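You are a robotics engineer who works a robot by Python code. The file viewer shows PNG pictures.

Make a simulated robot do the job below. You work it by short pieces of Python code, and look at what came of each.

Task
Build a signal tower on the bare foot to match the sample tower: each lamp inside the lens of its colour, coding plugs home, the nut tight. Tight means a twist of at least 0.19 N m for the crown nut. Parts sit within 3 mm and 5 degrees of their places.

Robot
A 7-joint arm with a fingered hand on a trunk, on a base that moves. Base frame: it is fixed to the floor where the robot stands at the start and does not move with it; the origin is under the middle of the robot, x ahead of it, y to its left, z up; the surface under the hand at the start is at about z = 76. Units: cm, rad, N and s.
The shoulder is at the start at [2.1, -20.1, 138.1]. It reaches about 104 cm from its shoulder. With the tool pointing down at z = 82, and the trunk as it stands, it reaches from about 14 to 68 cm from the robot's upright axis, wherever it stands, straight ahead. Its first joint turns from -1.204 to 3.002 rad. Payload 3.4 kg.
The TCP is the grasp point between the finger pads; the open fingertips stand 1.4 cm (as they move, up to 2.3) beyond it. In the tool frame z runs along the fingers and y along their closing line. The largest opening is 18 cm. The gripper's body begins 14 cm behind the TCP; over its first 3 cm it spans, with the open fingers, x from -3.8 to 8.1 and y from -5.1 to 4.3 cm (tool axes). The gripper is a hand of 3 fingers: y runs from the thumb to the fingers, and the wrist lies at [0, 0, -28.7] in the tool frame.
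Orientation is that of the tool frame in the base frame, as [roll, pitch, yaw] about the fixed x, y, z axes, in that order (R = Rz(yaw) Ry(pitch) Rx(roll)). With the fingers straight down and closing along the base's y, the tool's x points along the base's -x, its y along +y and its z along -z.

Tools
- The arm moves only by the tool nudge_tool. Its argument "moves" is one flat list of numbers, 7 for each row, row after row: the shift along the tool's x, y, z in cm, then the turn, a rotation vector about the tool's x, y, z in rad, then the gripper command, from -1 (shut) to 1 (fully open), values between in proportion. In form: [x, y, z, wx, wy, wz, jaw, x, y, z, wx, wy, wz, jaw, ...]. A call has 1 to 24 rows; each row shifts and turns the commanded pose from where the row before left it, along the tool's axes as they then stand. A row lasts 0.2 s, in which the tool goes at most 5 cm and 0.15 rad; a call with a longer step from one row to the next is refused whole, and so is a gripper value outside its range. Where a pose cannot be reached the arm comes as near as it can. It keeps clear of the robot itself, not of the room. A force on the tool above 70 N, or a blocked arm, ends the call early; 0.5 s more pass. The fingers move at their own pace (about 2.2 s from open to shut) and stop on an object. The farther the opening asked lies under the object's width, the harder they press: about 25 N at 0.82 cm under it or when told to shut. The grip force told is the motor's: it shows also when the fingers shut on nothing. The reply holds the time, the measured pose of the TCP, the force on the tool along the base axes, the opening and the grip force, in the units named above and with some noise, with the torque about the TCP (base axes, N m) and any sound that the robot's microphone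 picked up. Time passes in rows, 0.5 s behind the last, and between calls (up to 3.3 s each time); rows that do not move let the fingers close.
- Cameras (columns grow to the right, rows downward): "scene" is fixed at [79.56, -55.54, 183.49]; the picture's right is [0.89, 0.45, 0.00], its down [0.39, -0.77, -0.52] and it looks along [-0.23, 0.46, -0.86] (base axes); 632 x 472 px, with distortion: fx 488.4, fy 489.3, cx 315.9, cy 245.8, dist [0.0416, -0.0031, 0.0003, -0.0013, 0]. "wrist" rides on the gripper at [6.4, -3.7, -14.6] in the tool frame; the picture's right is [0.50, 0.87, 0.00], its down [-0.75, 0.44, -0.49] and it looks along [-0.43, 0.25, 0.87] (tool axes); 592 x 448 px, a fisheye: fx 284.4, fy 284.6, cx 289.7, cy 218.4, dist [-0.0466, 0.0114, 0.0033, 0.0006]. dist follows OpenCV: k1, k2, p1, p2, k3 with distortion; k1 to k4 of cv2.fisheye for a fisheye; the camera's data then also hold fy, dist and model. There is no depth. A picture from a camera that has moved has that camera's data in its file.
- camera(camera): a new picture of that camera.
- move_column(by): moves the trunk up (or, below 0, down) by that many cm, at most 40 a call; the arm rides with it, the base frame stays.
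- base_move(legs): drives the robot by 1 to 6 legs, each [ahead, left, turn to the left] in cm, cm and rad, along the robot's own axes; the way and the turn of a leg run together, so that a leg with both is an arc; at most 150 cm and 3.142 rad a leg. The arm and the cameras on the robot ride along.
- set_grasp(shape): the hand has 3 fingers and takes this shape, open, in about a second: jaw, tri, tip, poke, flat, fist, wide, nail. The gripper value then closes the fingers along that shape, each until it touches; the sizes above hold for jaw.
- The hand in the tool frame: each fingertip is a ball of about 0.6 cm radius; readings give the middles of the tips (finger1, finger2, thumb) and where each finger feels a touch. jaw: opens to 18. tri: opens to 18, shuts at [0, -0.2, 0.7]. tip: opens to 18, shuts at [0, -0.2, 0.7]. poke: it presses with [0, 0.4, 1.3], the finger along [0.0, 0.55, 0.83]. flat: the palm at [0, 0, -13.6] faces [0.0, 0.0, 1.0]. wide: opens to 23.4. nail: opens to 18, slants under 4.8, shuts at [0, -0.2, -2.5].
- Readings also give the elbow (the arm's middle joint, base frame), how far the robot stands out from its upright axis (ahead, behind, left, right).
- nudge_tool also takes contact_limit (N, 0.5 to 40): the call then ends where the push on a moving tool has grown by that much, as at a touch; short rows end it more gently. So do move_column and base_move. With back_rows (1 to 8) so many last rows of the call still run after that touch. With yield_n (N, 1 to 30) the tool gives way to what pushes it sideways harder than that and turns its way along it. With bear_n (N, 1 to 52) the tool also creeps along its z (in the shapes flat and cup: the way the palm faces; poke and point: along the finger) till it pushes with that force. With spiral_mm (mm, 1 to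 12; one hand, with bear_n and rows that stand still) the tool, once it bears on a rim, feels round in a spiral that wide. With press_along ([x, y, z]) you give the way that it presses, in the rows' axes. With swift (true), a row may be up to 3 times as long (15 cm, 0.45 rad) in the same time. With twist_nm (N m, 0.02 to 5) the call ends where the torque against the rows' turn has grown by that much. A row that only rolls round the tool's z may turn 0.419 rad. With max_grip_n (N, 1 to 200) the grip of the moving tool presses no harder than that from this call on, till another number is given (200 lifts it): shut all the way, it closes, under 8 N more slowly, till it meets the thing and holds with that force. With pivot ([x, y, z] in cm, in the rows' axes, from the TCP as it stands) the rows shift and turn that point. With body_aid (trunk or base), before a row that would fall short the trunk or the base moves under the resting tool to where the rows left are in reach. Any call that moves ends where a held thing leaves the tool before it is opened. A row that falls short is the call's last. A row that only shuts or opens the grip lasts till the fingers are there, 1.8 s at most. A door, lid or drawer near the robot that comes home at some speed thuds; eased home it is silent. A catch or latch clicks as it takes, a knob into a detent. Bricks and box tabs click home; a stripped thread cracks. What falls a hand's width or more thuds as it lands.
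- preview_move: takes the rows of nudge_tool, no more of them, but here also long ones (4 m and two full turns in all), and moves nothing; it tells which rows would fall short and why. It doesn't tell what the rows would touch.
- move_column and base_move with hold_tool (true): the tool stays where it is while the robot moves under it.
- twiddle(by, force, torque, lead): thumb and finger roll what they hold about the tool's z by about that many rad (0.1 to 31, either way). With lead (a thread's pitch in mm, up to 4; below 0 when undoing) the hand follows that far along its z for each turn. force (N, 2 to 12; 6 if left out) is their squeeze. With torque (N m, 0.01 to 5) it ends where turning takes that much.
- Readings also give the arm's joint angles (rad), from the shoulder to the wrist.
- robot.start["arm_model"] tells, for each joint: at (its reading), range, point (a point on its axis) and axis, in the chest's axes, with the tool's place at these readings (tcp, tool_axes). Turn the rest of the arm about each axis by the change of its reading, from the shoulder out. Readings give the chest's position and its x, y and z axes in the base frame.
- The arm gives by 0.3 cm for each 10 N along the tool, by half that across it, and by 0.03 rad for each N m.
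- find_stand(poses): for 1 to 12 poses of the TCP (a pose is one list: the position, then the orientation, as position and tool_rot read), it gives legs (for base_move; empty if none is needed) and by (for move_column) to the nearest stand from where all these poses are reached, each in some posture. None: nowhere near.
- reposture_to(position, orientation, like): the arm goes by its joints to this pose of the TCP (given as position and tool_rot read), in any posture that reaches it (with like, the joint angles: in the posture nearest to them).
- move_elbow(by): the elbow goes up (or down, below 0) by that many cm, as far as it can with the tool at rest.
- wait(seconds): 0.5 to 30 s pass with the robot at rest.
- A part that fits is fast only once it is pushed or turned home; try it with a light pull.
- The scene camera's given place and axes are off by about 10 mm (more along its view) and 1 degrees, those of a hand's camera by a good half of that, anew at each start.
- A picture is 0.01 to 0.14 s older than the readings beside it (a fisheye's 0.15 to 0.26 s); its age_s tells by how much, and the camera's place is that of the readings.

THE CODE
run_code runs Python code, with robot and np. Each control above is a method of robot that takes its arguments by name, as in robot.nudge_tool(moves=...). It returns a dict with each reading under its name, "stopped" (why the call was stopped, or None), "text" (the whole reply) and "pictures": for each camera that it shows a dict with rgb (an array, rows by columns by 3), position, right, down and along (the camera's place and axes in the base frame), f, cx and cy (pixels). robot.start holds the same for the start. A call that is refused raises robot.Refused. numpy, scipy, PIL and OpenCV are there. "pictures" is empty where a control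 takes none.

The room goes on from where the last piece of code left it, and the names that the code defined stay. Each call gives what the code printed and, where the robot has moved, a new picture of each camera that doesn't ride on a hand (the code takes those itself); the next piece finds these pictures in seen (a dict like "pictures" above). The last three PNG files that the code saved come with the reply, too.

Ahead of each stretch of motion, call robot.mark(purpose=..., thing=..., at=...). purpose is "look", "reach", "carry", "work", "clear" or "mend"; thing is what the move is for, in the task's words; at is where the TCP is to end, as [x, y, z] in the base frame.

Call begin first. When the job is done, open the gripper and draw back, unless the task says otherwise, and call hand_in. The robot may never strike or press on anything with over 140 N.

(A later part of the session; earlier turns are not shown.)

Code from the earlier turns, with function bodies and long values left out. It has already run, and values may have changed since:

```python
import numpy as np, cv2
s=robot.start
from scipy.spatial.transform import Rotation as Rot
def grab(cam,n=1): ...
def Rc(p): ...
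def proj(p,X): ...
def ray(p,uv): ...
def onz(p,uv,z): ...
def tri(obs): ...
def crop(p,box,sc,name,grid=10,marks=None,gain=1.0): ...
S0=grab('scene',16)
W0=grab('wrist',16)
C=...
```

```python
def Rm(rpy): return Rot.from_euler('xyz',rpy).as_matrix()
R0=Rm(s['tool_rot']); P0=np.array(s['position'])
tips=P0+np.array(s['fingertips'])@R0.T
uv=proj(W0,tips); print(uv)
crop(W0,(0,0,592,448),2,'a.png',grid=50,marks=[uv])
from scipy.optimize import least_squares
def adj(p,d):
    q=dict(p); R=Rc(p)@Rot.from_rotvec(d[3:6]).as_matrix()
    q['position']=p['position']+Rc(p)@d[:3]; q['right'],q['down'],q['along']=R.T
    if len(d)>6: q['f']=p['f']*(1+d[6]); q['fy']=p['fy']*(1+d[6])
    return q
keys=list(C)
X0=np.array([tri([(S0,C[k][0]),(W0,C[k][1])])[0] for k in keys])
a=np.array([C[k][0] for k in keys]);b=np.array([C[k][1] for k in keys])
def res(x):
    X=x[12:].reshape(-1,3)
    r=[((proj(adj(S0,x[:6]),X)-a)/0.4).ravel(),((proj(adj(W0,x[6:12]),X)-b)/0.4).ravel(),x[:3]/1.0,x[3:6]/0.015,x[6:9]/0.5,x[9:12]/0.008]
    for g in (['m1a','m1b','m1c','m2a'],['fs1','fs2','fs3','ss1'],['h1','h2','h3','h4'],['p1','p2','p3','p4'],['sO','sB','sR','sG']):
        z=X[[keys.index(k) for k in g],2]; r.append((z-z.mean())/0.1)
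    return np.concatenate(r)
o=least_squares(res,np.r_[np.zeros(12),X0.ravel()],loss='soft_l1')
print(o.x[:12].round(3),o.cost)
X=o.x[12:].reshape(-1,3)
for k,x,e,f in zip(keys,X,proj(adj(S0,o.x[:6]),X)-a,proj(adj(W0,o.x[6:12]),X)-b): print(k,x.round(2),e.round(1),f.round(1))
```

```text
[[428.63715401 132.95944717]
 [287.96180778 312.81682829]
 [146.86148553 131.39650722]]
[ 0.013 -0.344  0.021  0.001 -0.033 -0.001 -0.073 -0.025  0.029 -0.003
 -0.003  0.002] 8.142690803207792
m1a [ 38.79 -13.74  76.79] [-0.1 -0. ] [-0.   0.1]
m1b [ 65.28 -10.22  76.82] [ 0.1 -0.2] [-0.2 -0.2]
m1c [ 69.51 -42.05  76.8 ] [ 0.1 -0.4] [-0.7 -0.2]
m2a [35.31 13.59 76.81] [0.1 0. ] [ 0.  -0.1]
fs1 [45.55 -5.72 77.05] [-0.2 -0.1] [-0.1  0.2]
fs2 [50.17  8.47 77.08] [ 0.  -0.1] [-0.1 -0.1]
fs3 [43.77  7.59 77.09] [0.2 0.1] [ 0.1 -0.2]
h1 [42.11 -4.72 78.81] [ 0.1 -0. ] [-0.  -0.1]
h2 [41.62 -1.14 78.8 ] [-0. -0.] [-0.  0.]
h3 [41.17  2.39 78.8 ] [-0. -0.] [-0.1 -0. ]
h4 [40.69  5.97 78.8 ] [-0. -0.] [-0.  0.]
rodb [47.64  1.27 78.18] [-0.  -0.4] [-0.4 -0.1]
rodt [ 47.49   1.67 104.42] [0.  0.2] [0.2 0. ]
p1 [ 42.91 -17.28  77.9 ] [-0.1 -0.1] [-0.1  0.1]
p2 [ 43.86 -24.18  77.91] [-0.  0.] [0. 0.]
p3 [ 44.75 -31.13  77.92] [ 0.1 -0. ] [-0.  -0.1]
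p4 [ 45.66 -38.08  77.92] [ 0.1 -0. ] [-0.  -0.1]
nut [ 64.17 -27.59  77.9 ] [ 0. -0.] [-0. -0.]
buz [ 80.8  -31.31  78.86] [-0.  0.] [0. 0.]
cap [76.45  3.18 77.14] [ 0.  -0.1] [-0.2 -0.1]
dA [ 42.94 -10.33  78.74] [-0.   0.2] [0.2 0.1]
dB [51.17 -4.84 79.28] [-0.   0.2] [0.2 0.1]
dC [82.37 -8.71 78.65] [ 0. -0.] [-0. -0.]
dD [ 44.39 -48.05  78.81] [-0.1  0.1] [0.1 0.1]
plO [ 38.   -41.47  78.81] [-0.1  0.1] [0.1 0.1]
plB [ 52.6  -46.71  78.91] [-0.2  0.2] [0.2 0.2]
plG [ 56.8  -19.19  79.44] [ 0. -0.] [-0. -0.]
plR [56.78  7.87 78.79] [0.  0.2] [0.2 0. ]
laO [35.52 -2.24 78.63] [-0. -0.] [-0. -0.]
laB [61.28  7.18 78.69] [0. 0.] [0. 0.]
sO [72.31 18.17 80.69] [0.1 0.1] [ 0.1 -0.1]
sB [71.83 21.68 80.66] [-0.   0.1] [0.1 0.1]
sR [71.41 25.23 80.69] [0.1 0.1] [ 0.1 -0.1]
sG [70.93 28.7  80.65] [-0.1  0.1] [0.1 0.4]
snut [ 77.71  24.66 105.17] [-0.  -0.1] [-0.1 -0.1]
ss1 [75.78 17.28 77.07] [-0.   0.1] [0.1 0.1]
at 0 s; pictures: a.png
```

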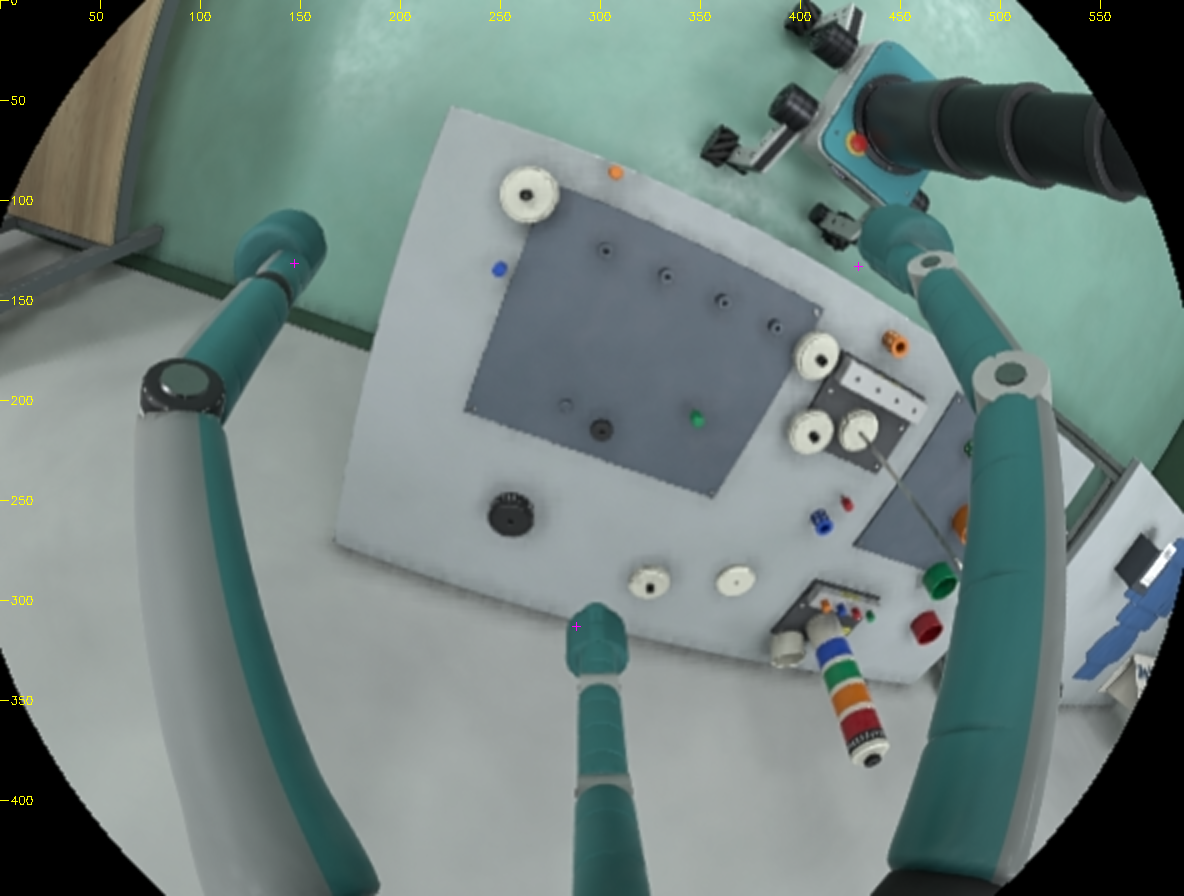

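```python
dS=o.x[:6].copy(); dW=o.x[6:12].copy()
S=adj(S0,dS); W=adj(W0,dW)
uv=proj(S,tips); print(uv)
crop(S0,(30,190,250,400),5,'a.png',marks=[uv],gain=1.2)
crop(W0,(60,90,180,230),7,'b.png',gain=1.2,marks=[proj(W,tips)])
crop(W0,(255,285,345,420),7,'c.png',gain=1.2,marks=[proj(W,tips)])
for k,(u,z) in {'lensB':((370.6,101.8),79.6),'lensO':((375.5,151.3),80),'lensG':((420.2,152.3),80),'lensR':((466,141.5),79.6),'laR':((343.7,120.8),79.1),'laG':((328,169.8),79.1),'sleeve':((490.6,231.7),81)}.items():
    print(k,onz(S,u,z).round(2))
```

```text
[[124.41013846 257.74067734]
 [217.00501082 304.05742163]
 [101.76782264 367.99200534]]
lensB [[38.86 50.91 79.6 ]]
lensO [[48.3  33.41 80.  ]]
lensG [[59.52 38.51 80.  ]]
lensR [[69.41 48.17 79.6 ]]
laR [[34.84 40.82 79.1 ]]
laG [[39.09 22.3  79.1 ]]
sleeve [[84.56 21.15 81.  ]]
at 0 s; pictures: a.png, b.png, c.png
```

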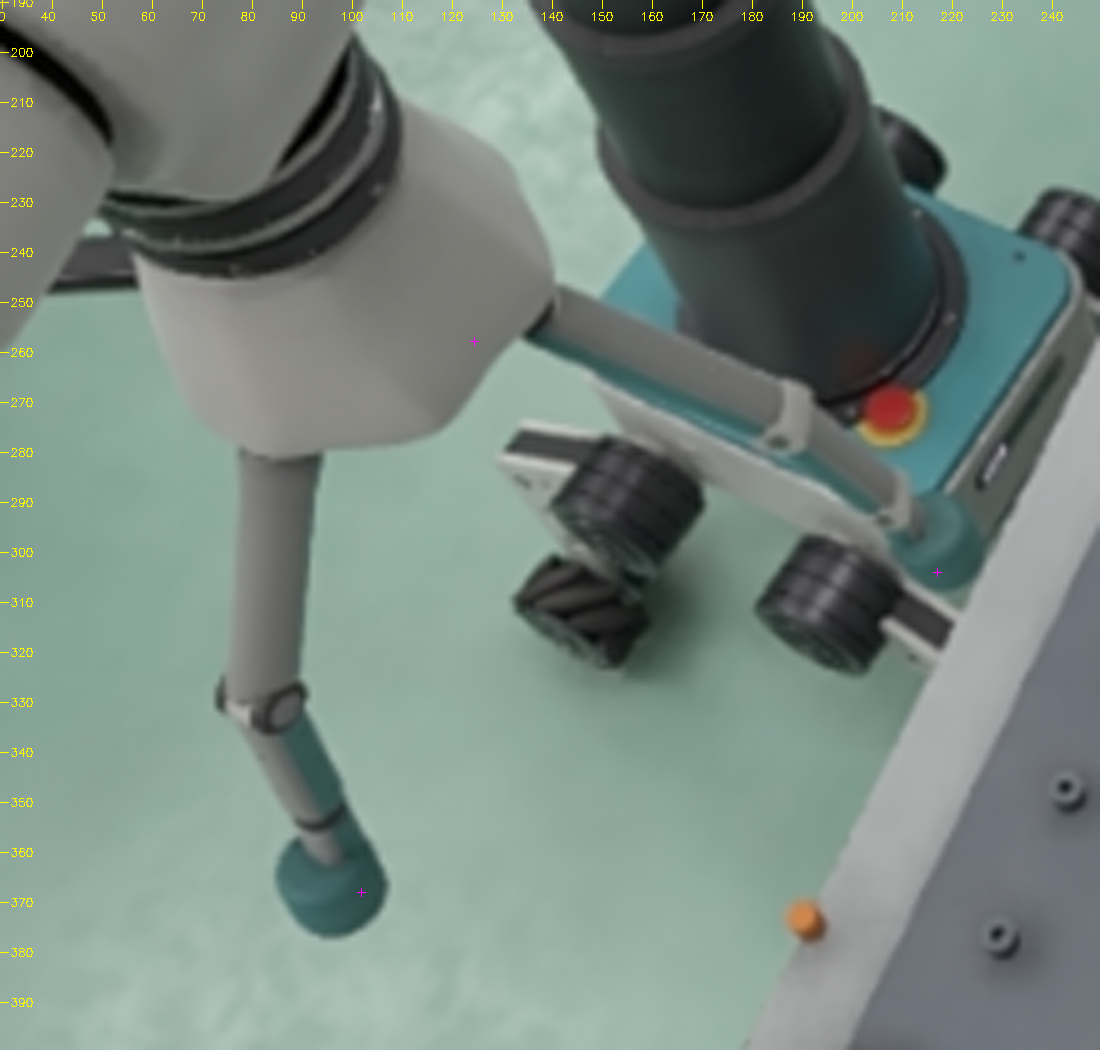

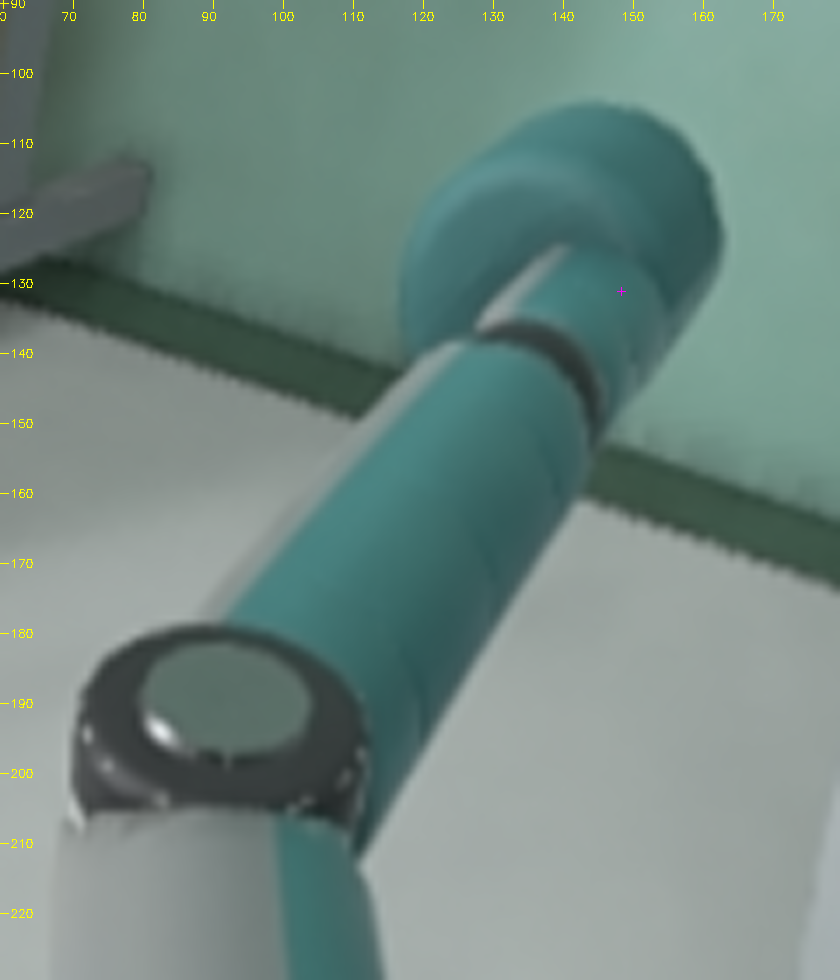

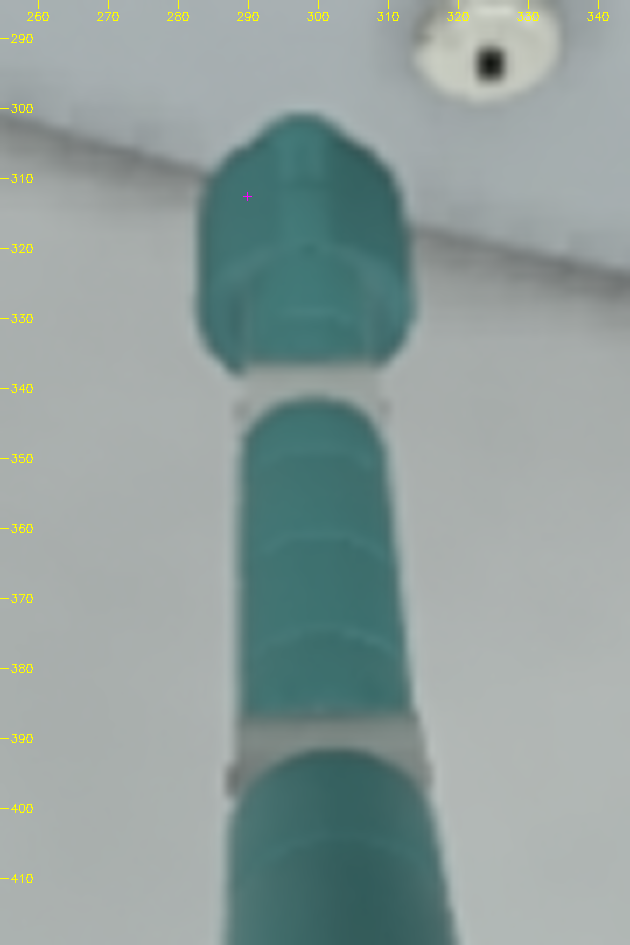

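```python
from scipy.ndimage import map_coordinates, gaussian_filter
def basis(a):
    a=np.array(a,float);a/=np.linalg.norm(a); e=np.cross([0,1,0],a); e/=np.linalg.norm(e); return e,np.cross(a,e),a
def circ(c,r,a=(0,0,1),n=60,t0=0,t1=2*np.pi):
    e,f,a=basis(a); t=np.linspace(t0,t1,n,endpoint=False)
    return np.array(c)+r*(np.outer(np.cos(t),e)+np.outer(np.sin(t),f))
def front(p,c,r,a=(0,0,1),n=30,sgn=1,half=1.45):
    e,f,a=basis(a); v=sgn*(p['position']-np.array(c)); t=np.arctan2(v@f,v@e)
    return circ(c,r,a,n,t-half,t+half)
# sample tower: nearest-point heights of the colour borders
for name,u in [('edge',(535,126)),('edge',(472,471)),('edge',(337,82)),('edge',(148,462))]: print(name,onz(S,u,76.4).round(1))
ax=np.array([77.7,24.6])
def zfront(p,uv,r=2.75):
    d=ray(p,uv)[0]; o=p['position']; A=d[:2]@d[:2];B=2*(o[:2]-ax)@d[:2];Cc=((o[:2]-ax)**2).sum()-r*r
    t=(-B-np.sqrt(B*B-4*A*Cc))/2/A; return (o+t*d)[2]
print([round(zfront(S,u),2) for u in [(465.5,230.5),(470,217.5),(473,208.7),(474,206),(477,196.3),(478,193.7),(482,183.3),(483,180.2),(488,169.3),(490,163.3)]])
ms=[proj(S,front(S,[*ax,z],2.75)) for z in (77.1,82.5,85.9,86.9,90.3,91.3,94.7,95.7,99.1,101)]
crop(S0,(440,130,520,260),8,'a.png',marks=ms)
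crop(S0,(462,212,512,262),18,'b.png',gain=1.2,grid=5)
crop(W0,(378,305,412,340),24,'c.png',gain=1.1,grid=5)
```

```text
edge [[85.  65.7 76.4]]
edge [[ 98.3 -31.3  76.4]]
edge [[24.3 57.6 76.4]]
edge [[ 40.1 -59.8  76.4]]
[np.float64(76.27), np.float64(82.19), np.float64(85.91), np.float64(87.01), np.float64(90.79), np.float64(91.78), np.float64(95.58), np.float64(96.66), np.float64(100.4), np.float64(102.32)]
at 0 s; pictures: a.png, b.png, c.png
```

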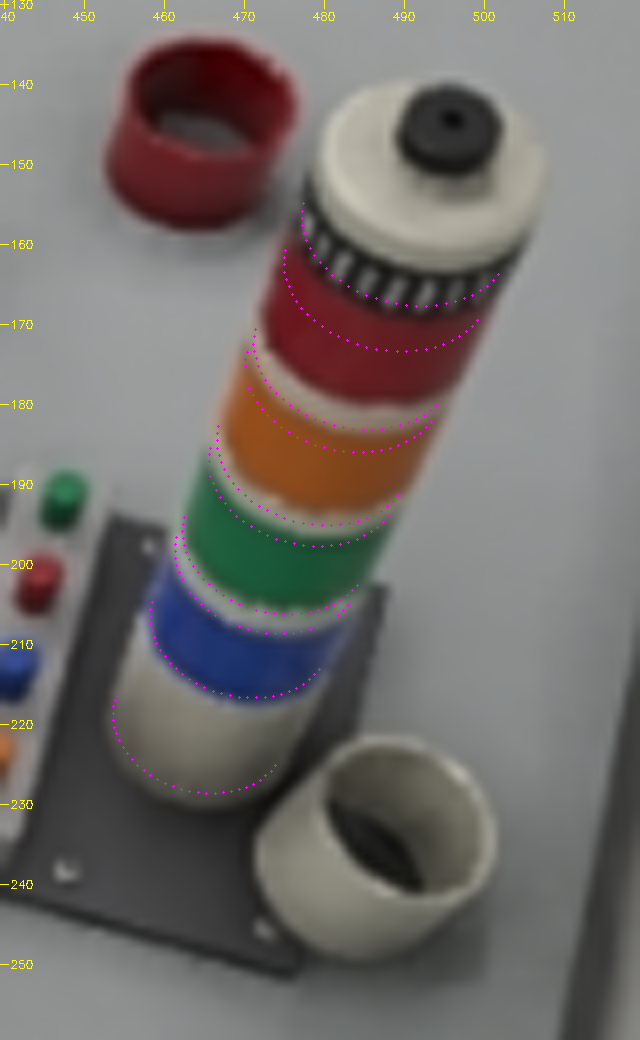

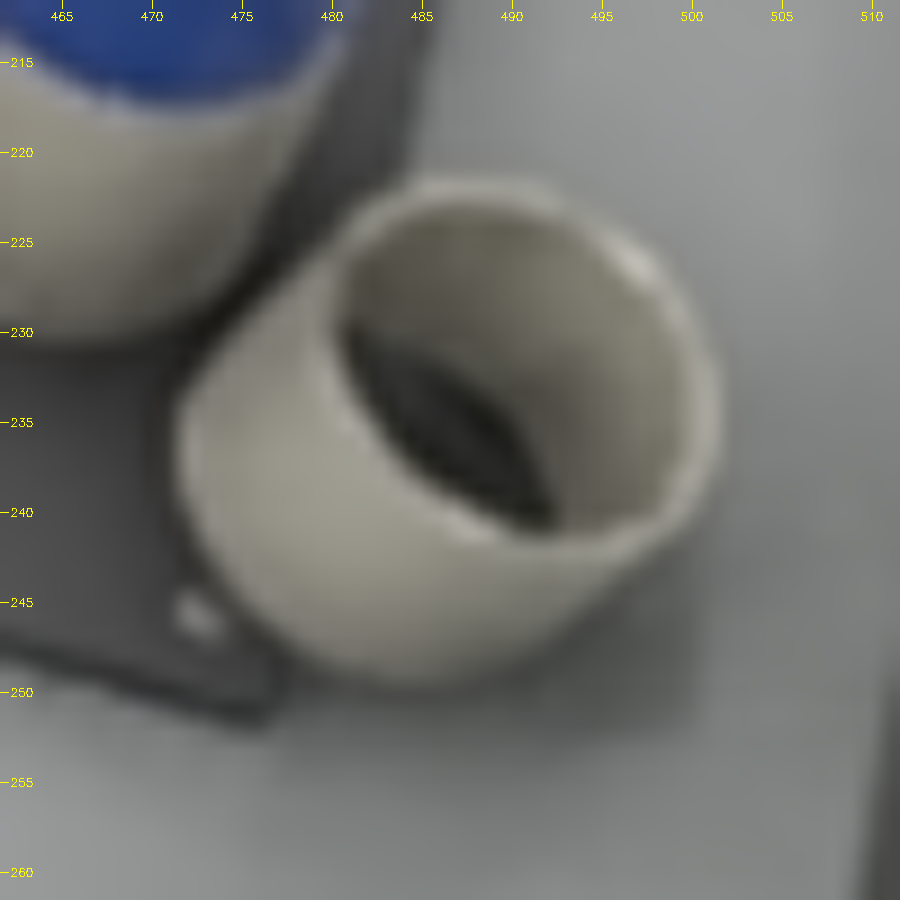

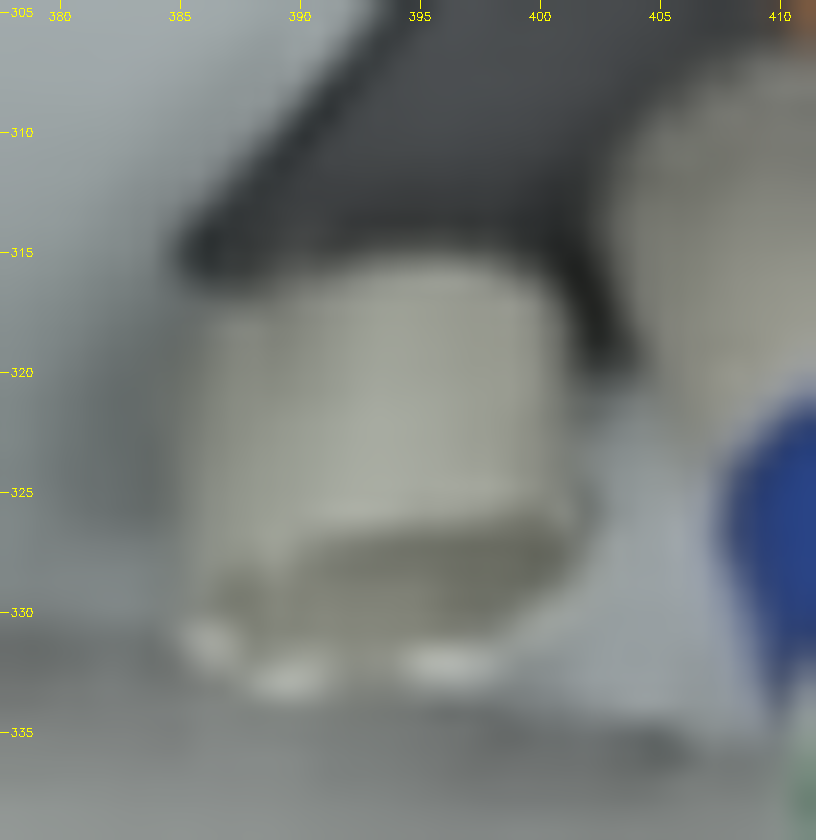

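```python
def samp(im,uv):
    return np.stack([map_coordinates(im[...,c],[uv[...,1],uv[...,0]],order=1,mode='nearest') for c in range(im.shape[2])],-1)
def edge_find(im,uv,nrm,rng=2.0,sig=None):
    t=np.arange(-rng,rng+1e-6,0.125)
    P=uv[:,None,:]+t[None,:,None]*nrm[:,None,:]
    g=np.linalg.norm(samp(im,P+0.6*nrm[:,None,:])-samp(im,P-0.6*nrm[:,None,:]),axis=-1)
    g=gaussian_filter(g,(0,2.0),mode='nearest')
    w=np.exp(-0.5*(t/(sig or rng*1.2))**2)
    i=np.argmax(g*w,1); n=np.arange(len(uv))
    # climb to the true local maximum
    for _ in range(8):
        ip=np.minimum(i+1,len(t)-1); im_=np.maximum(i-1,0)
        i=np.where(g[n,ip]>g[n,i],ip,np.where(g[n,im_]>g[n,i],im_,i))
    ok=(i>0)&(i<len(t)-1)
    return uv+t[i][:,None]*nrm, g[n,i]*ok
def fit_edges(model,x0,prior=None,rngs=(2.5,2,1.5,1.2),gmin=6,verbose=True,mask=None):
    x=np.array(x0,float)
    for rng in rngs:
        obs=[]
        for p,X in model(x):
            uv=proj(p,X); tg=np.gradient(uv,axis=0); tg/=np.linalg.norm(tg,axis=1)[:,None]+1e-9
            nr=np.c_[tg[:,1],-tg[:,0]]
            e,g=edge_find(p['rgb'],uv,nr,rng)
            w=np.clip((g-gmin)/15,0,1)
            if mask is not None: w=w*mask(p,uv)
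            obs.append((e,nr,w))
        def r(x):
            out=[((proj(p,X)-e)*nr).sum(1)*w/0.3 for (p,X),(e,nr,w) in zip(model(x),obs)]
            if prior is not None: out.append(np.atleast_1d(prior(x)))
            return np.concatenate(out)
        o=least_squares(r,x,loss='cauchy',x_scale=1.0,diff_step=None); x=o.x
    if verbose:
        sd=np.sqrt(np.diag(np.linalg.pinv(o.jac.T@o.jac)))
        print('fit',x.round(3),'sd',sd.round(3),'medres px',round(0.3*np.median(np.abs(o.fun[o.fun!=0])),2),'n',int(sum(w.sum() for _,_,w in obs)))
    return x
def sides(p,c,r,a,h0,h1,n=8):
    a=np.array(a,float);a/=np.linalg.norm(a); v=p['position']-np.array(c); v=v-a*(v@a); d=np.linalg.norm(v); v/=d; s_=np.cross(a,v)
    k=r/d; out=[]
    for sg in (1,-1):
        b=np.array(c)+r*(k*v+sg*np.sqrt(1-k*k)*s_); out.append(b+np.outer(np.linspace(h0,h1,n),a))
    return out
def tube(ps,c,a,r,h,wall=0.3):
    a=np.array([a[0],a[1],1.0]);a/=np.linalg.norm(a); c=np.array(c); out=[]
    for p in ps:
        out+=[(p,front(p,c,r,a)),(p,front(p,c+h*a,r,a,sgn=-1)),(p,front(p,c+h*a,r-wall,a))]+[(p,q) for q in sides(p,c,r,a,0.1*h,0.9*h)]
    return out
def ov(model,x,p): return [proj(q,X) if len(X)>8 else proj(q,np.linspace(X[0],X[-1],10)) for q,X in model(x) if q is p]
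E={}
for k,c in {'lensB':(38.86,50.91),'lensO':(48.3,33.41),'lensG':(59.52,38.51),'lensR':(69.41,48.17)}.items():
    z={'lensB':76.4,'lensO':76.7,'lensG':76.7,'lensR':76.4}[k]
    m=lambda x:tube([S],[x[0],x[1],z],x[4:6],x[2],x[3])
    E[k]=fit_edges(m,[c[0],c[1]-0.3,3,3.8,0,0],prior=lambda x:x[4:6]/0.03)
m=lambda x:tube([S,W],x[:3],x[3:5],x[5],x[6])
E['sleeve']=fit_edges(m,[83.8,21.2,76.9,0.16,0.0,3,4.6],prior=lambda x:(x[5]-3)/0.1)
crop(S0,(462,212,512,262),14,'b.png',gain=1.2,grid=5,marks=ov(m,E['sleeve'],S))
crop(W0,(378,305,412,340),18,'c.png',gain=1.1,grid=5,marks=ov(m,E['sleeve'],W))
def tower(x):
    out=[]
    for p in (S,W):
        for z in x[3:]: out.append((p,front(p,[x[0],x[1],z],x[2],half=1.1)))
        out+=[(p,q) for q in sides(p,[x[0],x[1],0],x[2],(0,0,1),83,100,40)]
    return out
T=fit_edges(tower,[77.7,24.6,3.0,77,82.6,86.3,87.4,91.2,92.2,96,97,100.8],rngs=(1.2,1.2,1))
crop(S0,(440,130,520,260),8,'a.png',marks=ov(tower,T,S))
```

```text
fit [ 3.9257e+01  4.9798e+01  2.8180e+00  3.7240e+00 -4.0000e-02  1.3800e-01] sd [0.035 0.042 0.021 0.043 0.015 0.011] medres px 0.07 n 103
fit [ 4.8594e+01  3.2691e+01  2.8150e+00  3.6100e+00 -4.2000e-02  7.0000e-02] sd [0.038 0.039 0.026 0.057 0.012 0.015] medres px 0.15 n 101
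fit [ 5.9842e+01  3.7936e+01  2.8110e+00  3.6700e+00 -2.2000e-02  3.9000e-02] sd [0.032 0.039 0.022 0.058 0.01  0.014] medres px 0.11 n 101
fit [ 6.9426e+01  4.7578e+01  2.8410e+00  3.5670e+00  3.6000e-02 -2.9000e-02] sd [0.035 0.042 0.024 0.069 0.015 0.017] medres px 0.1 n 97
fit [8.3616e+01 2.1175e+01 7.6929e+01 2.2600e-01 1.6000e-02 2.9390e+00
 4.0640e+00] sd [0.023 0.039 0.04  0.007 0.01  0.013 0.038] medres px 0.11 n 182
fit [ 77.747  24.348   2.896  77.036  82.863  86.46   87.647  91.279  92.398
  96.077  97.235 100.9  ] sd [0.009 0.018 0.011 0.038 0.029 0.028 0.026 0.026 0.028 0.025 0.023 0.025] medres px 0.13 n 650
at 0 s; pictures: b.png, c.png, a.png
```

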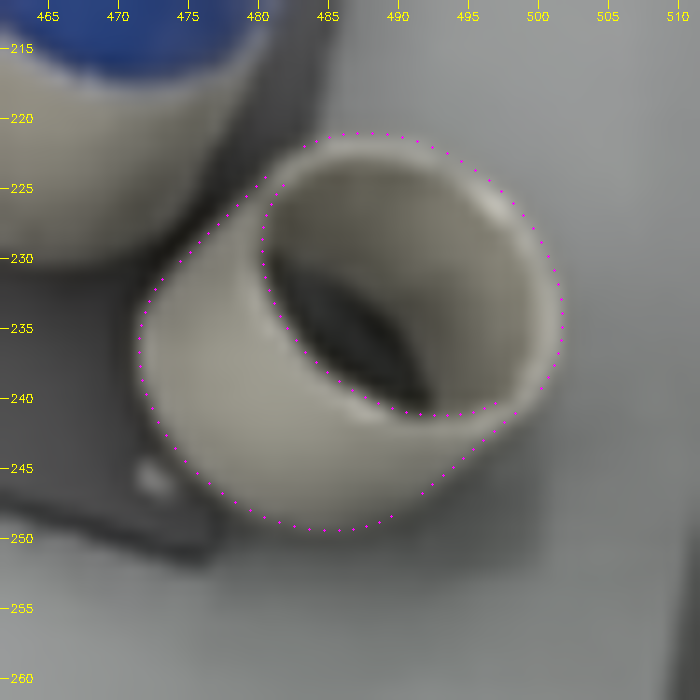

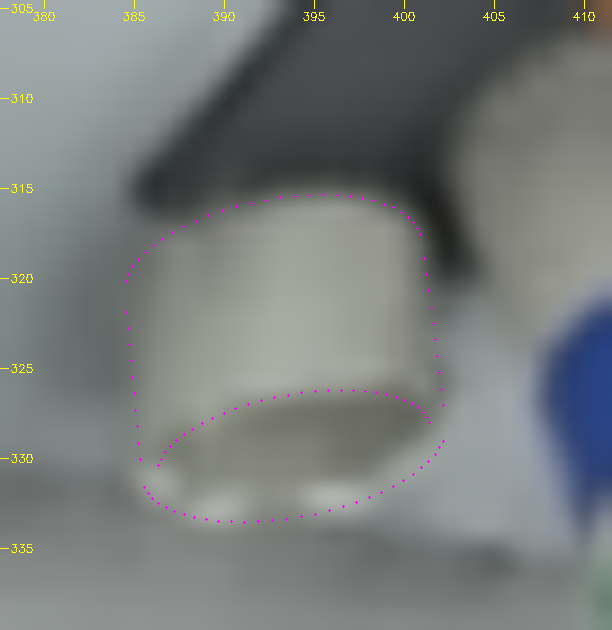

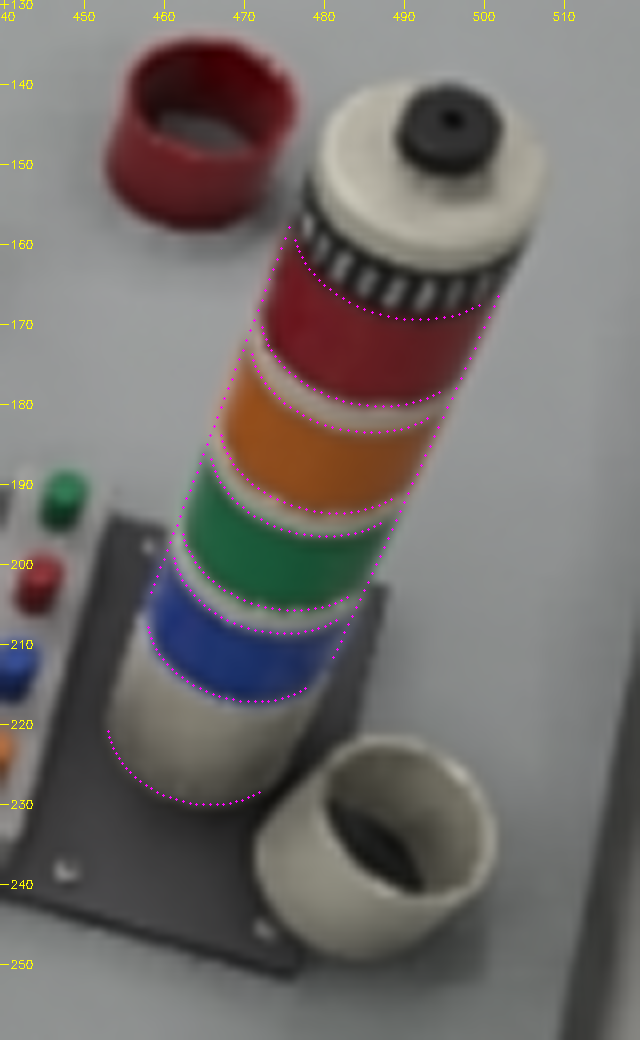

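```python
np.set_printoptions(suppress=True,linewidth=160)
AM=s['arm_model']; Jp=np.array(AM['point']);Ja=np.array(AM['axis']);Ja/=np.linalg.norm(Ja,axis=1)[:,None];Jq=np.array(AM['at']);Jr=np.array(AM['range'])
def rod_(a,t):
    K=np.array([[0,-a[2],a[1]],[a[2],0,-a[0]],[-a[1],a[0],0]]);return np.eye(3)+np.sin(t)*K+(1-np.cos(t))*K@K
def fk(q):
    R=np.eye(3);t=np.zeros(3);pts=[];axs=[]
    for i in range(7):
        pts.append(R@Jp[i]+t);axs.append(R@Ja[i])
        Ri=rod_(Ja[i],q[i]-Jq[i]); t=R@(Jp[i]-Ri@Jp[i])+t; R=R@Ri
    return R@np.array(AM['tcp'])+t,R@np.array(AM['tool_axes']).T,np.array(pts),np.array(axs)
def ik(P,R,q0,it=120):
    q=np.array(q0,float);mid=Jr.mean(1);hw=(Jr[:,1]-Jr[:,0])/2
    for k in range(it):
        p,Rq,pts,axs=fk(q)
        e=np.r_[(P-p)/30,Rot.from_matrix(R@Rq.T).as_rotvec()]
        J=np.r_[np.cross(axs,p-pts).T/30,axs.T]
        Ji=J.T@np.linalg.inv(J@J.T+0.003*np.eye(6))
        g=-((q-mid)/hw)**5*0.3*(k<it-15)
        dq=Ji@e+(np.eye(7)-np.linalg.pinv(J)@J)@g
        dq*=min(1,0.25/np.abs(dq).max()); q=np.clip(q+dq,Jr[:,0]+0.03,Jr[:,1]-0.03)
    return q,np.linalg.norm(e[:3])*30+np.linalg.norm(e[3:])*30
def handR(th_az,tilt=0,t_az=0,up=None):
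    # th_az: azimuth of the thumb (deg); wrist leans by tilt (deg) toward azimuth t_az
    a=np.radians(th_az); y=-np.array([np.cos(a),np.sin(a),0]); z=np.array([0,0,-1.]); R=np.c_[np.cross(y,z),y,z]
    if up is None:
        b=np.radians(t_az);t=np.radians(tilt); up=np.array([np.sin(t)*np.cos(b),np.sin(t)*np.sin(b),np.cos(t)])
    up=np.array(up,float)/np.linalg.norm(up); ax=np.cross([0,0,1],up); n=np.linalg.norm(ax)
    return R if n<1e-9 else rod_(ax/n,np.arctan2(n,up[2]))@R
def rpy(R): return Rot.from_matrix(R).as_euler('xyz')
tg={'rodhi':([47.6,1.4,112],handR(330)),'rodlo':([47.6,1.4,91],handR(330)),'rodtilt':([47.6,1.4,80],handR(353,21,233)),'rodtilthi':([47.6,1.4,110],handR(353,21,233)),
'h1':([42.1,-4.7,80.5],handR(330)),'plO':([38,-41.5,79],handR(300)),'plB':([52.6,-46.7,79],handR(300)),'sleeve':([84.3,21.2,80],handR(353,16,270)),
'dC':([82.4,-8.7,78],handR(330)),'buz':([80.8,-31.3,78],handR(330)),'laO':([35.5,-2.2,78],handR(330)),'lensR':([69.4,47.6,80],handR(330)),'lensB':([39.3,50,79],handR(353,21,233)),'laR':([34.8,40.8,79],handR(330))}
def test(bx,by,h,cz,verbose=False):
    Rb=rod_([0,0,1],h);c=np.array([bx,by,cz]);out={}
    for k,(P,R) in tg.items():
        q,e=ik(Rb.T@(np.array(P)-c),Rb.T@R,Jq,60)
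        mg=np.minimum(q-Jr[:,0],Jr[:,1]-q); mg[3]=min(mg[3],q[3]-0.25)
        out[k]=(e,mg.min())
        if verbose: print(k,round(e,2),q.round(2),(Rb@fk(q)[2][3]+c).round(0))
    return out
for st in [(12,18,0,128),(16,18,0,128),(10,15,0.4,128),(8,12,0.6,128),(12,15,0.4,133),(10,12,0.6,138),(12,15,0.4,138)]:
    o_=test(*st); print(st,{k:(round(a,1),round(b,2)) for k,(a,b) in o_.items() if a>0.2 or b<0.2})
print(robot.find_stand(poses=[list(map(float,P))+list(map(float,rpy(R))) for k,(P,R) in tg.items() if k not in('h1','rodlo')])['text'])
crop(S0,(310,0,560,140),5,'a.png',grid=20,gain=1.4)
crop(W0,(330,0,592,180),5,'b.png',grid=20,gain=1.2)
```

```text
(12, 18, 0, 128) {'rodlo': (np.float64(0.0), np.float64(0.13)), 'rodtilt': (np.float64(5.8), np.float64(0.03)), 'rodtilthi': (np.float64(0.0), np.float64(0.18)), 'h1': (np.float64(1.4), np.float64(0.03)), 'plB': (np.float64(0.0), np.float64(0.08)), 'sleeve': (np.float64(53.5), np.float64(0.03)), 'dC': (np.float64(38.1), np.float64(0.03)), 'buz': (np.float64(39.5), np.float64(0.03)), 'laO': (np.float64(11.5), np.float64(0.03)), 'lensR': (np.float64(75.8), np.float64(0.03)), 'lensB': (np.float64(84.5), np.float64(0.03)), 'laR': (np.float64(67.3), np.float64(0.03))}
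(16, 18, 0, 128) {'rodlo': (np.float64(0.0), np.float64(0.15)), 'rodtilt': (np.float64(7.1), np.float64(0.03)), 'rodtilthi': (np.float64(0.0), np.float64(0.08)), 'h1': (np.float64(2.4), np.float64(0.03)), 'sleeve': (np.float64(48.5), np.float64(0.03)), 'dC': (np.float64(31.7), np.float64(0.03)), 'buz': (np.float64(31.7), np.float64(0.03)), 'laO': (np.float64(15.3), np.float64(0.03)), 'lensR': (np.float64(73.9), np.float64(0.03)), 'lensB': (np.float64(91.7), np.float64(0.03)), 'laR': (np.float64(68.2), np.float64(0.03))}
(10, 15, 0.4, 128) {'rodtilt': (np.float64(0.0), np.float64(0.2)), 'rodtilthi': (np.float64(0.0), np.float64(0.04)), 'h1': (np.float64(0.0), np.float64(0.18)), 'sleeve': (np.float64(32.3), np.float64(0.03)), 'dC': (np.float64(19.5), np.float64(0.03)), 'buz': (np.float64(23.2), np.float64(0.03)), 'laO': (np.float64(0.0), np.float64(0.07)), 'lensR': (np.float64(56.6), np.float64(0.03)), 'lensB': (np.float64(62.1), np.float64(0.03)), 'laR': (np.float64(51.5), np.float64(0.03))}
(8, 12, 0.6, 128) {'rodhi': (np.float64(0.0), np.float64(0.2)), 'rodlo': (np.float64(0.0), np.float64(0.18)), 'rodtilt': (np.float64(0.0), np.float64(0.14)), 'rodtilthi': (np.float64(2.0), np.float64(0.03)), 'h1': (np.float64(0.0), np.float64(0.15)), 'sleeve': (np.float64(25.0), np.float64(0.03)), 'dC': (np.float64(12.9), np.float64(0.03)), 'laO': (np.float64(0.0), np.float64(0.04)), 'lensR': (np.float64(49.0), np.float64(0.03)), 'lensB': (np.float64(52.7), np.float64(0.03)), 'laR': (np.float64(43.7), np.float64(0.03))}
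(12, 15, 0.4, 133) {'rodhi': (np.float64(0.0), np.float64(0.13)), 'rodtilthi': (np.float64(6.2), np.float64(0.03)), 'sleeve': (np.float64(36.8), np.float64(0.03)), 'dC': (np.float64(25.7), np.float64(0.03)), 'buz': (np.float64(29.1), np.float64(0.03)), 'laO': (np.float64(0.0), np.float64(0.14)), 'lensR': (np.float64(60.5), np.float64(0.03)), 'lensB': (np.float64(70.5), np.float64(0.03)), 'laR': (np.float64(58.1), np.float64(0.03))}
(10, 12, 0.6, 138) {'rodhi': (np.float64(0.0), np.float64(0.08)), 'rodlo': (np.float64(0.0), np.float64(0.17)), 'rodtilthi': (np.float64(10.4), np.float64(0.03)), 'plO': (np.float64(3.5), np.float64(0.03)), 'sleeve': (np.float64(39.1), np.float64(0.03)), 'dC': (np.float64(31.1), np.float64(0.03)), 'lensR': (np.float64(58.8), np.float64(0.03)), 'lensB': (np.float64(67.7), np.float64(0.03)), 'laR': (np.float64(56.9), np.float64(0.03))}
(12, 15, 0.4, 138) {'rodhi': (np.float64(0.0), np.float64(0.11)), 'rodlo': (np.float64(0.0), np.float64(0.06)), 'rodtilthi': (np.float64(7.0), np.float64(0.03)), 'sleeve': (np.float64(44.5), np.float64(0.03)), 'dC': (np.float64(35.0), np.float64(0.03)), 'buz': (np.float64(39.1), np.float64(0.03)), 'lensR': (np.float64(65.7), np.float64(0.03)), 'lensB': (np.float64(78.0), np.float64(0.03)), 'laR': (np.float64(63.9), np.float64(0.03))}
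legs: [[15.0, 22.5, 0.0], [0.0, 0.0, 0.262]]
by: -10.0
at 0 s; pictures: scene, a.png, b.png
```

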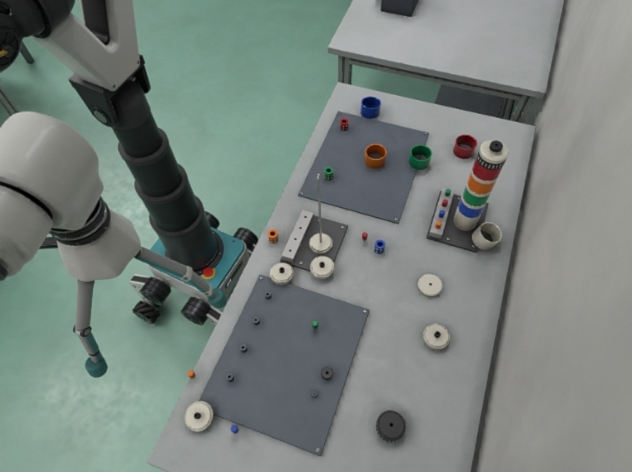

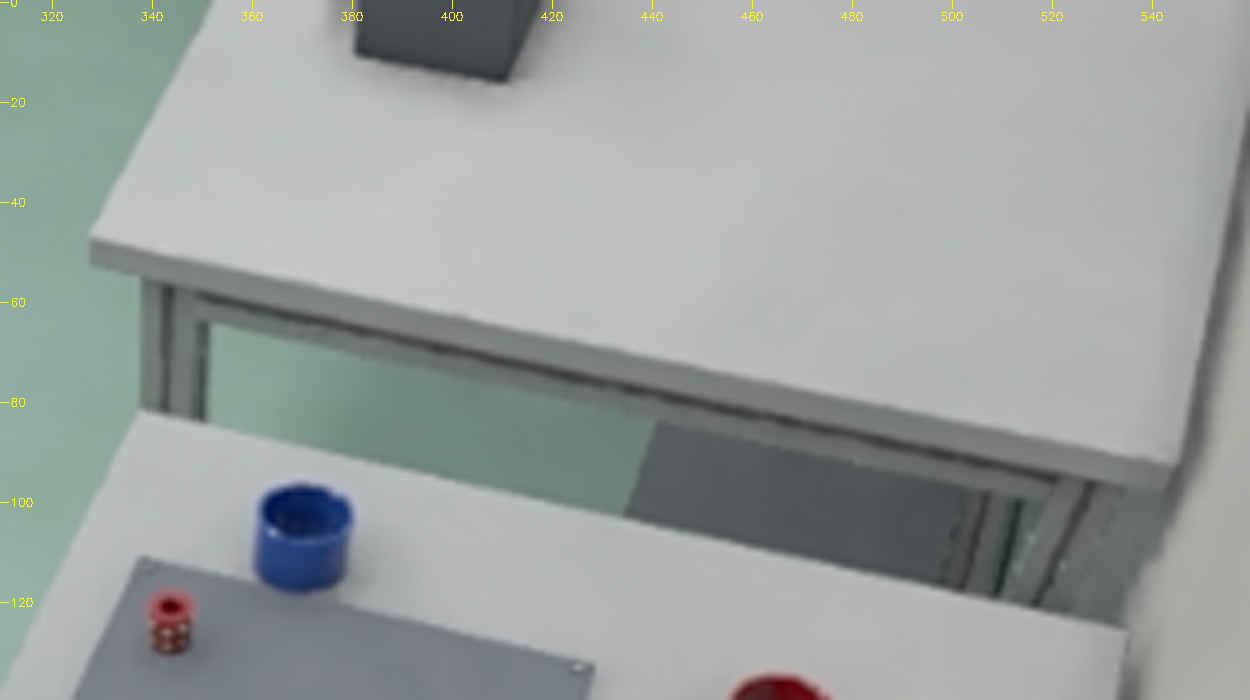

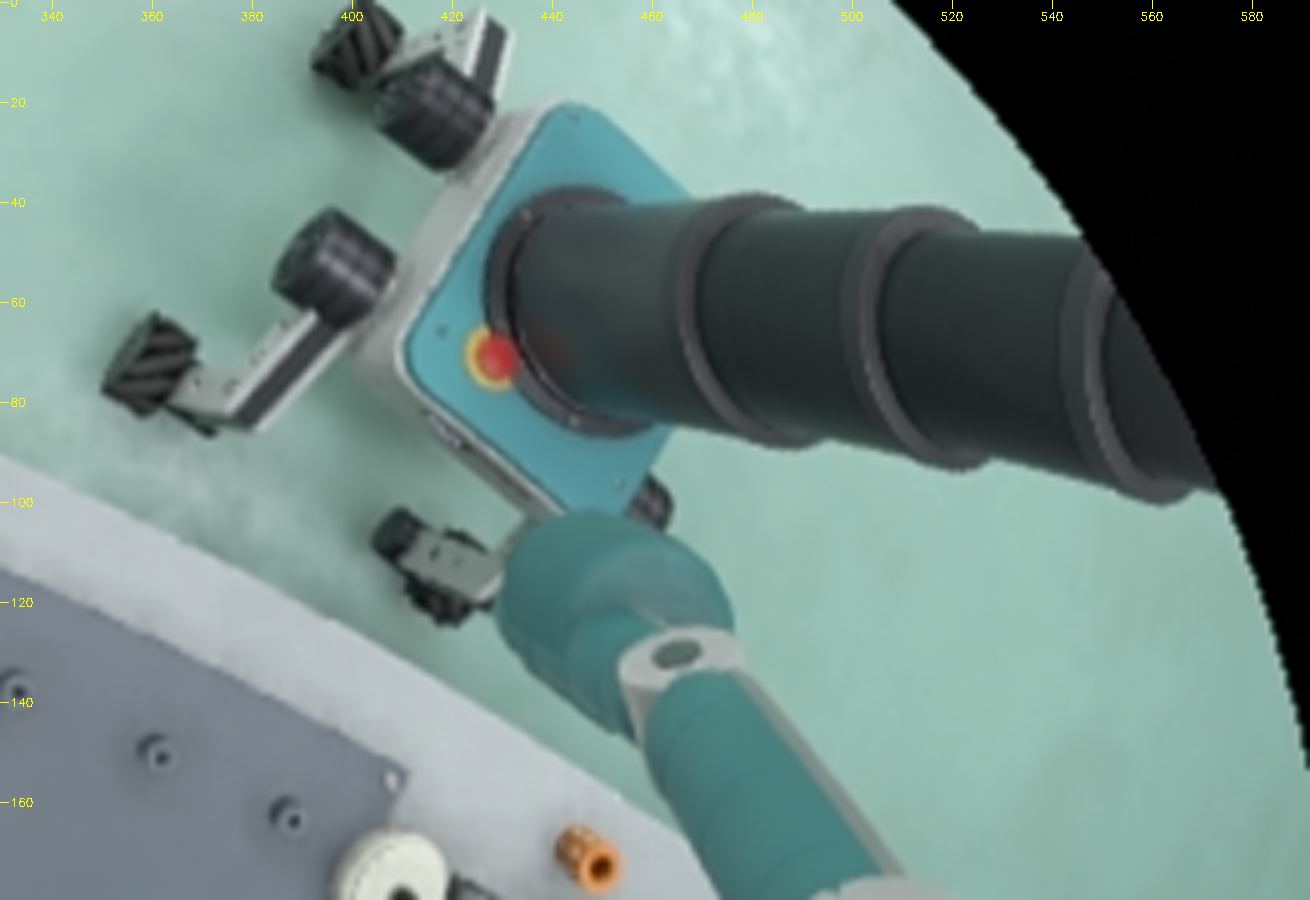

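```python
qB=np.array([1.8,0.8,-1.6,1.3,-0.5,1.2,1.0])
def test(bx,by,h,cz,seeds,verbose=False):
    Rb=rod_([0,0,1],h);c=np.array([bx,by,cz]);out={}
    for k,(P,R) in tg.items():
        best=None
        for q0 in seeds:
            q,e=ik(Rb.T@(np.array(P)-c),Rb.T@R,q0,70)
            mg=np.minimum(q-Jr[:,0],Jr[:,1]-q); mg[3]=min(mg[3],q[3]-0.25)
            sc=mg.min()-e
            if best is None or sc>best[0]: best=(sc,q,e)
        out[k]=round(float(best[0]),2)
        if verbose: print(k,round(best[2],2),best[1].round(2),(Rb@fk(best[1])[2][3]+c).round(0))
    return out
print(test(15,22,0.26,128,[qB],True))
for st in [(12,18,0,128),(16,18,0,128),(10,15,0.4,128),(8,12,0.6,133),(12,15,0.4,133),(14,18,0.25,133),(14,15,0.3,138),(12,12,0.5,138)]:
    print(st,test(*st,[qB]))
print('A')
for st in [(8,5,1.2,130),(8,12,1.0,130),(10,20,0.9,130),(5,5,1.5,130)]:
    print(st,test(*st,[Jq]))
```

```text
rodhi 0.0 [ 1.81  1.48 -1.41  2.34 -1.26  1.84  1.69] [ 38. -31. 130.]
rodlo 0.0 [ 1.08  1.51 -1.35  2.38 -1.79  1.4   1.67] [ 36. -32. 126.]
rodtilt 0.0 [ 0.62  1.66 -1.41  2.31 -2.21  0.61  1.29] [ 32. -33. 129.]
rodtilthi 0.21 [ 1.33  1.99 -1.09  2.48 -1.25  1.29  0.91] [ 19. -34. 133.]
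h1 0.0 [ 0.63  1.64 -1.34  2.35 -2.07  1.04  1.64] [ 32. -33. 128.]
plO 0.0 [ 0.81  2.03 -1.99  1.6  -0.97  0.53  0.44] [ 20. -34. 137.]
plB 0.0 [ 0.5   1.76 -1.57  1.18 -0.79  0.76  0.37] [ 30. -34. 132.]
sleeve 0.0 [ 1.19  0.62 -1.46  0.91 -1.48  1.15  0.58] [ 57.  -8. 116.]
dC 0.0 [ 1.15  0.98 -1.48  0.96 -1.61  1.23  0.76] [ 51. -20. 119.]
buz 0.0 [ 1.06  1.06 -1.41  0.48 -1.42  1.23  0.15] [ 48. -22. 118.]
laO 0.0 [ 0.46  1.56 -1.34  2.47 -2.33  1.08  1.9 ] [ 34. -33. 125.]
lensR 0.0 [ 1.31  0.03 -1.67  0.84 -1.7   1.32  1.63] [ 57.  15. 118.]
lensB 0.0 [ 1.1   0.06 -1.72  1.88 -2.41  1.42  2.27] [ 55.  13. 110.]
laR 0.0 [ 1.09  0.11 -1.7   1.88 -2.08  1.55  2.59] [ 55.  11. 110.]
{'rodhi': 0.17, 'rodlo': 0.13, 'rodtilt': 0.2, 'rodtilthi': -0.18, 'h1': 0.16, 'plO': 0.53, 'plB': 0.8, 'sleeve': 0.66, 'dC': 0.71, 'buz': 0.23, 'laO': 0.04, 'lensR': 0.43, 'lensB': 0.45, 'laR': 0.42}
(12, 18, 0, 128) {'rodhi': 0.38, 'rodlo': 0.36, 'rodtilt': 0.35, 'rodtilthi': 0.19, 'h1': 0.32, 'plO': 0.81, 'plB': 0.85, 'sleeve': -7.31, 'dC': 0.2, 'buz': -17.97, 'laO': 0.19, 'lensR': -22.9, 'lensB': 0.21, 'laR': 0.24}
(16, 18, 0, 128) {'rodhi': 0.27, 'rodlo': 0.24, 'rodtilt': 0.25, 'rodtilthi': 0.08, 'h1': 0.22, 'plO': 0.73, 'plB': 0.96, 'sleeve': 0.32, 'dC': 0.53, 'buz': 0.11, 'laO': 0.1, 'lensR': -12.06, 'lensB': 0.18, 'laR': 0.22}
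(10, 15, 0.4, 128) {'rodhi': 0.21, 'rodlo': 0.21, 'rodtilt': 0.2, 'rodtilthi': 0.04, 'h1': 0.18, 'plO': 0.49, 'plB': 0.72, 'sleeve': 0.42, 'dC': 0.62, 'buz': 0.29, 'laO': 0.07, 'lensR': 0.06, 'lensB': 0.47, 'laR': 0.49}
(8, 12, 0.6, 133) {'rodhi': 0.17, 'rodlo': 0.22, 'rodtilt': 0.24, 'rodtilthi': -4.47, 'h1': 0.24, 'plO': 0.17, 'plB': 0.24, 'sleeve': 0.36, 'dC': 0.59, 'buz': 0.27, 'laO': 0.15, 'lensR': -4.36, 'lensB': 0.49, 'laR': 0.51}
(12, 15, 0.4, 133) {'rodhi': 0.14, 'rodlo': 0.2, 'rodtilt': 0.24, 'rodtilthi': -5.71, 'h1': 0.23, 'plO': 0.41, 'plB': 0.8, 'sleeve': 0.43, 'dC': 0.63, 'buz': 0.29, 'laO': 0.14, 'lensR': 0.04, 'lensB': 0.44, 'laR': 0.5}
(14, 18, 0.25, 133) {'rodhi': 0.16, 'rodlo': 0.21, 'rodtilt': 0.28, 'rodtilthi': -3.29, 'h1': 0.25, 'plO': 0.68, 'plB': 0.9, 'sleeve': 0.42, 'dC': 0.58, 'buz': 0.14, 'laO': 0.15, 'lensR': 0.16, 'lensB': 0.38, 'laR': 0.43}
(14, 15, 0.3, 138) {'rodhi': 0.12, 'rodlo': 0.26, 'rodtilt': 0.35, 'rodtilthi': -7.43, 'h1': 0.33, 'plO': 0.62, 'plB': 0.95, 'sleeve': 0.26, 'dC': 0.51, 'buz': 0.12, 'laO': 0.26, 'lensR': -8.34, 'lensB': 0.34, 'laR': 0.4}
(12, 12, 0.5, 138) {'rodhi': 0.08, 'rodlo': 0.23, 'rodtilt': 0.23, 'rodtilthi': -11.39, 'h1': 0.3, 'plO': 0.04, 'plB': 0.16, 'sleeve': 0.35, 'dC': 0.6, 'buz': 0.31, 'laO': 0.24, 'lensR': -14.19, 'lensB': 0.41, 'laR': 0.51}
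A
(8, 5, 1.2, 130) {'rodhi': -1.38, 'rodlo': -1.29, 'rodtilt': 0.06, 'rodtilthi': -8.75, 'h1': 0.04, 'plO': -37.04, 'plB': -13.87, 'sleeve': 0.85, 'dC': 0.77, 'buz': 0.26, 'laO': -9.11, 'lensR': -23.11, 'lensB': -28.17, 'laR': -21.68}
(8, 12, 1.0, 130) {'rodhi': 0.05, 'rodlo': 0.05, 'rodtilt': 0.14, 'rodtilthi': -4.89, 'h1': 0.09, 'plO': -17.76, 'plB': -1.25, 'sleeve': -4.89, 'dC': 0.89, 'buz': 0.75, 'laO': -5.6, 'lensR': -24.93, 'lensB': -33.5, 'laR': -26.41}
(10, 20, 0.9, 130) {'rodhi': 0.06, 'rodlo': 0.06, 'rodtilt': 0.21, 'rodtilthi': -9.78, 'h1': 0.15, 'plO': -12.42, 'plB': -1.03, 'sleeve': 0.03, 'dC': 0.88, 'buz': 0.51, 'laO': -0.24, 'lensR': -19.16, 'lensB': -36.1, 'laR': -28.63}
(5, 5, 1.5, 130) {'rodhi': -12.59, 'rodlo': 0.08, 'rodtilt': -1.99, 'rodtilthi': -30.24, 'h1': 0.13, 'plO': -44.92, 'plB': -49.27, 'sleeve': 0.8, 'dC': 0.23, 'buz': 0.07, 'laO': -7.84, 'lensR': -9.96, 'lensB': -16.81, 'laR': -4.37}
at 0 s; pictures: none, as the robot has not moved
```

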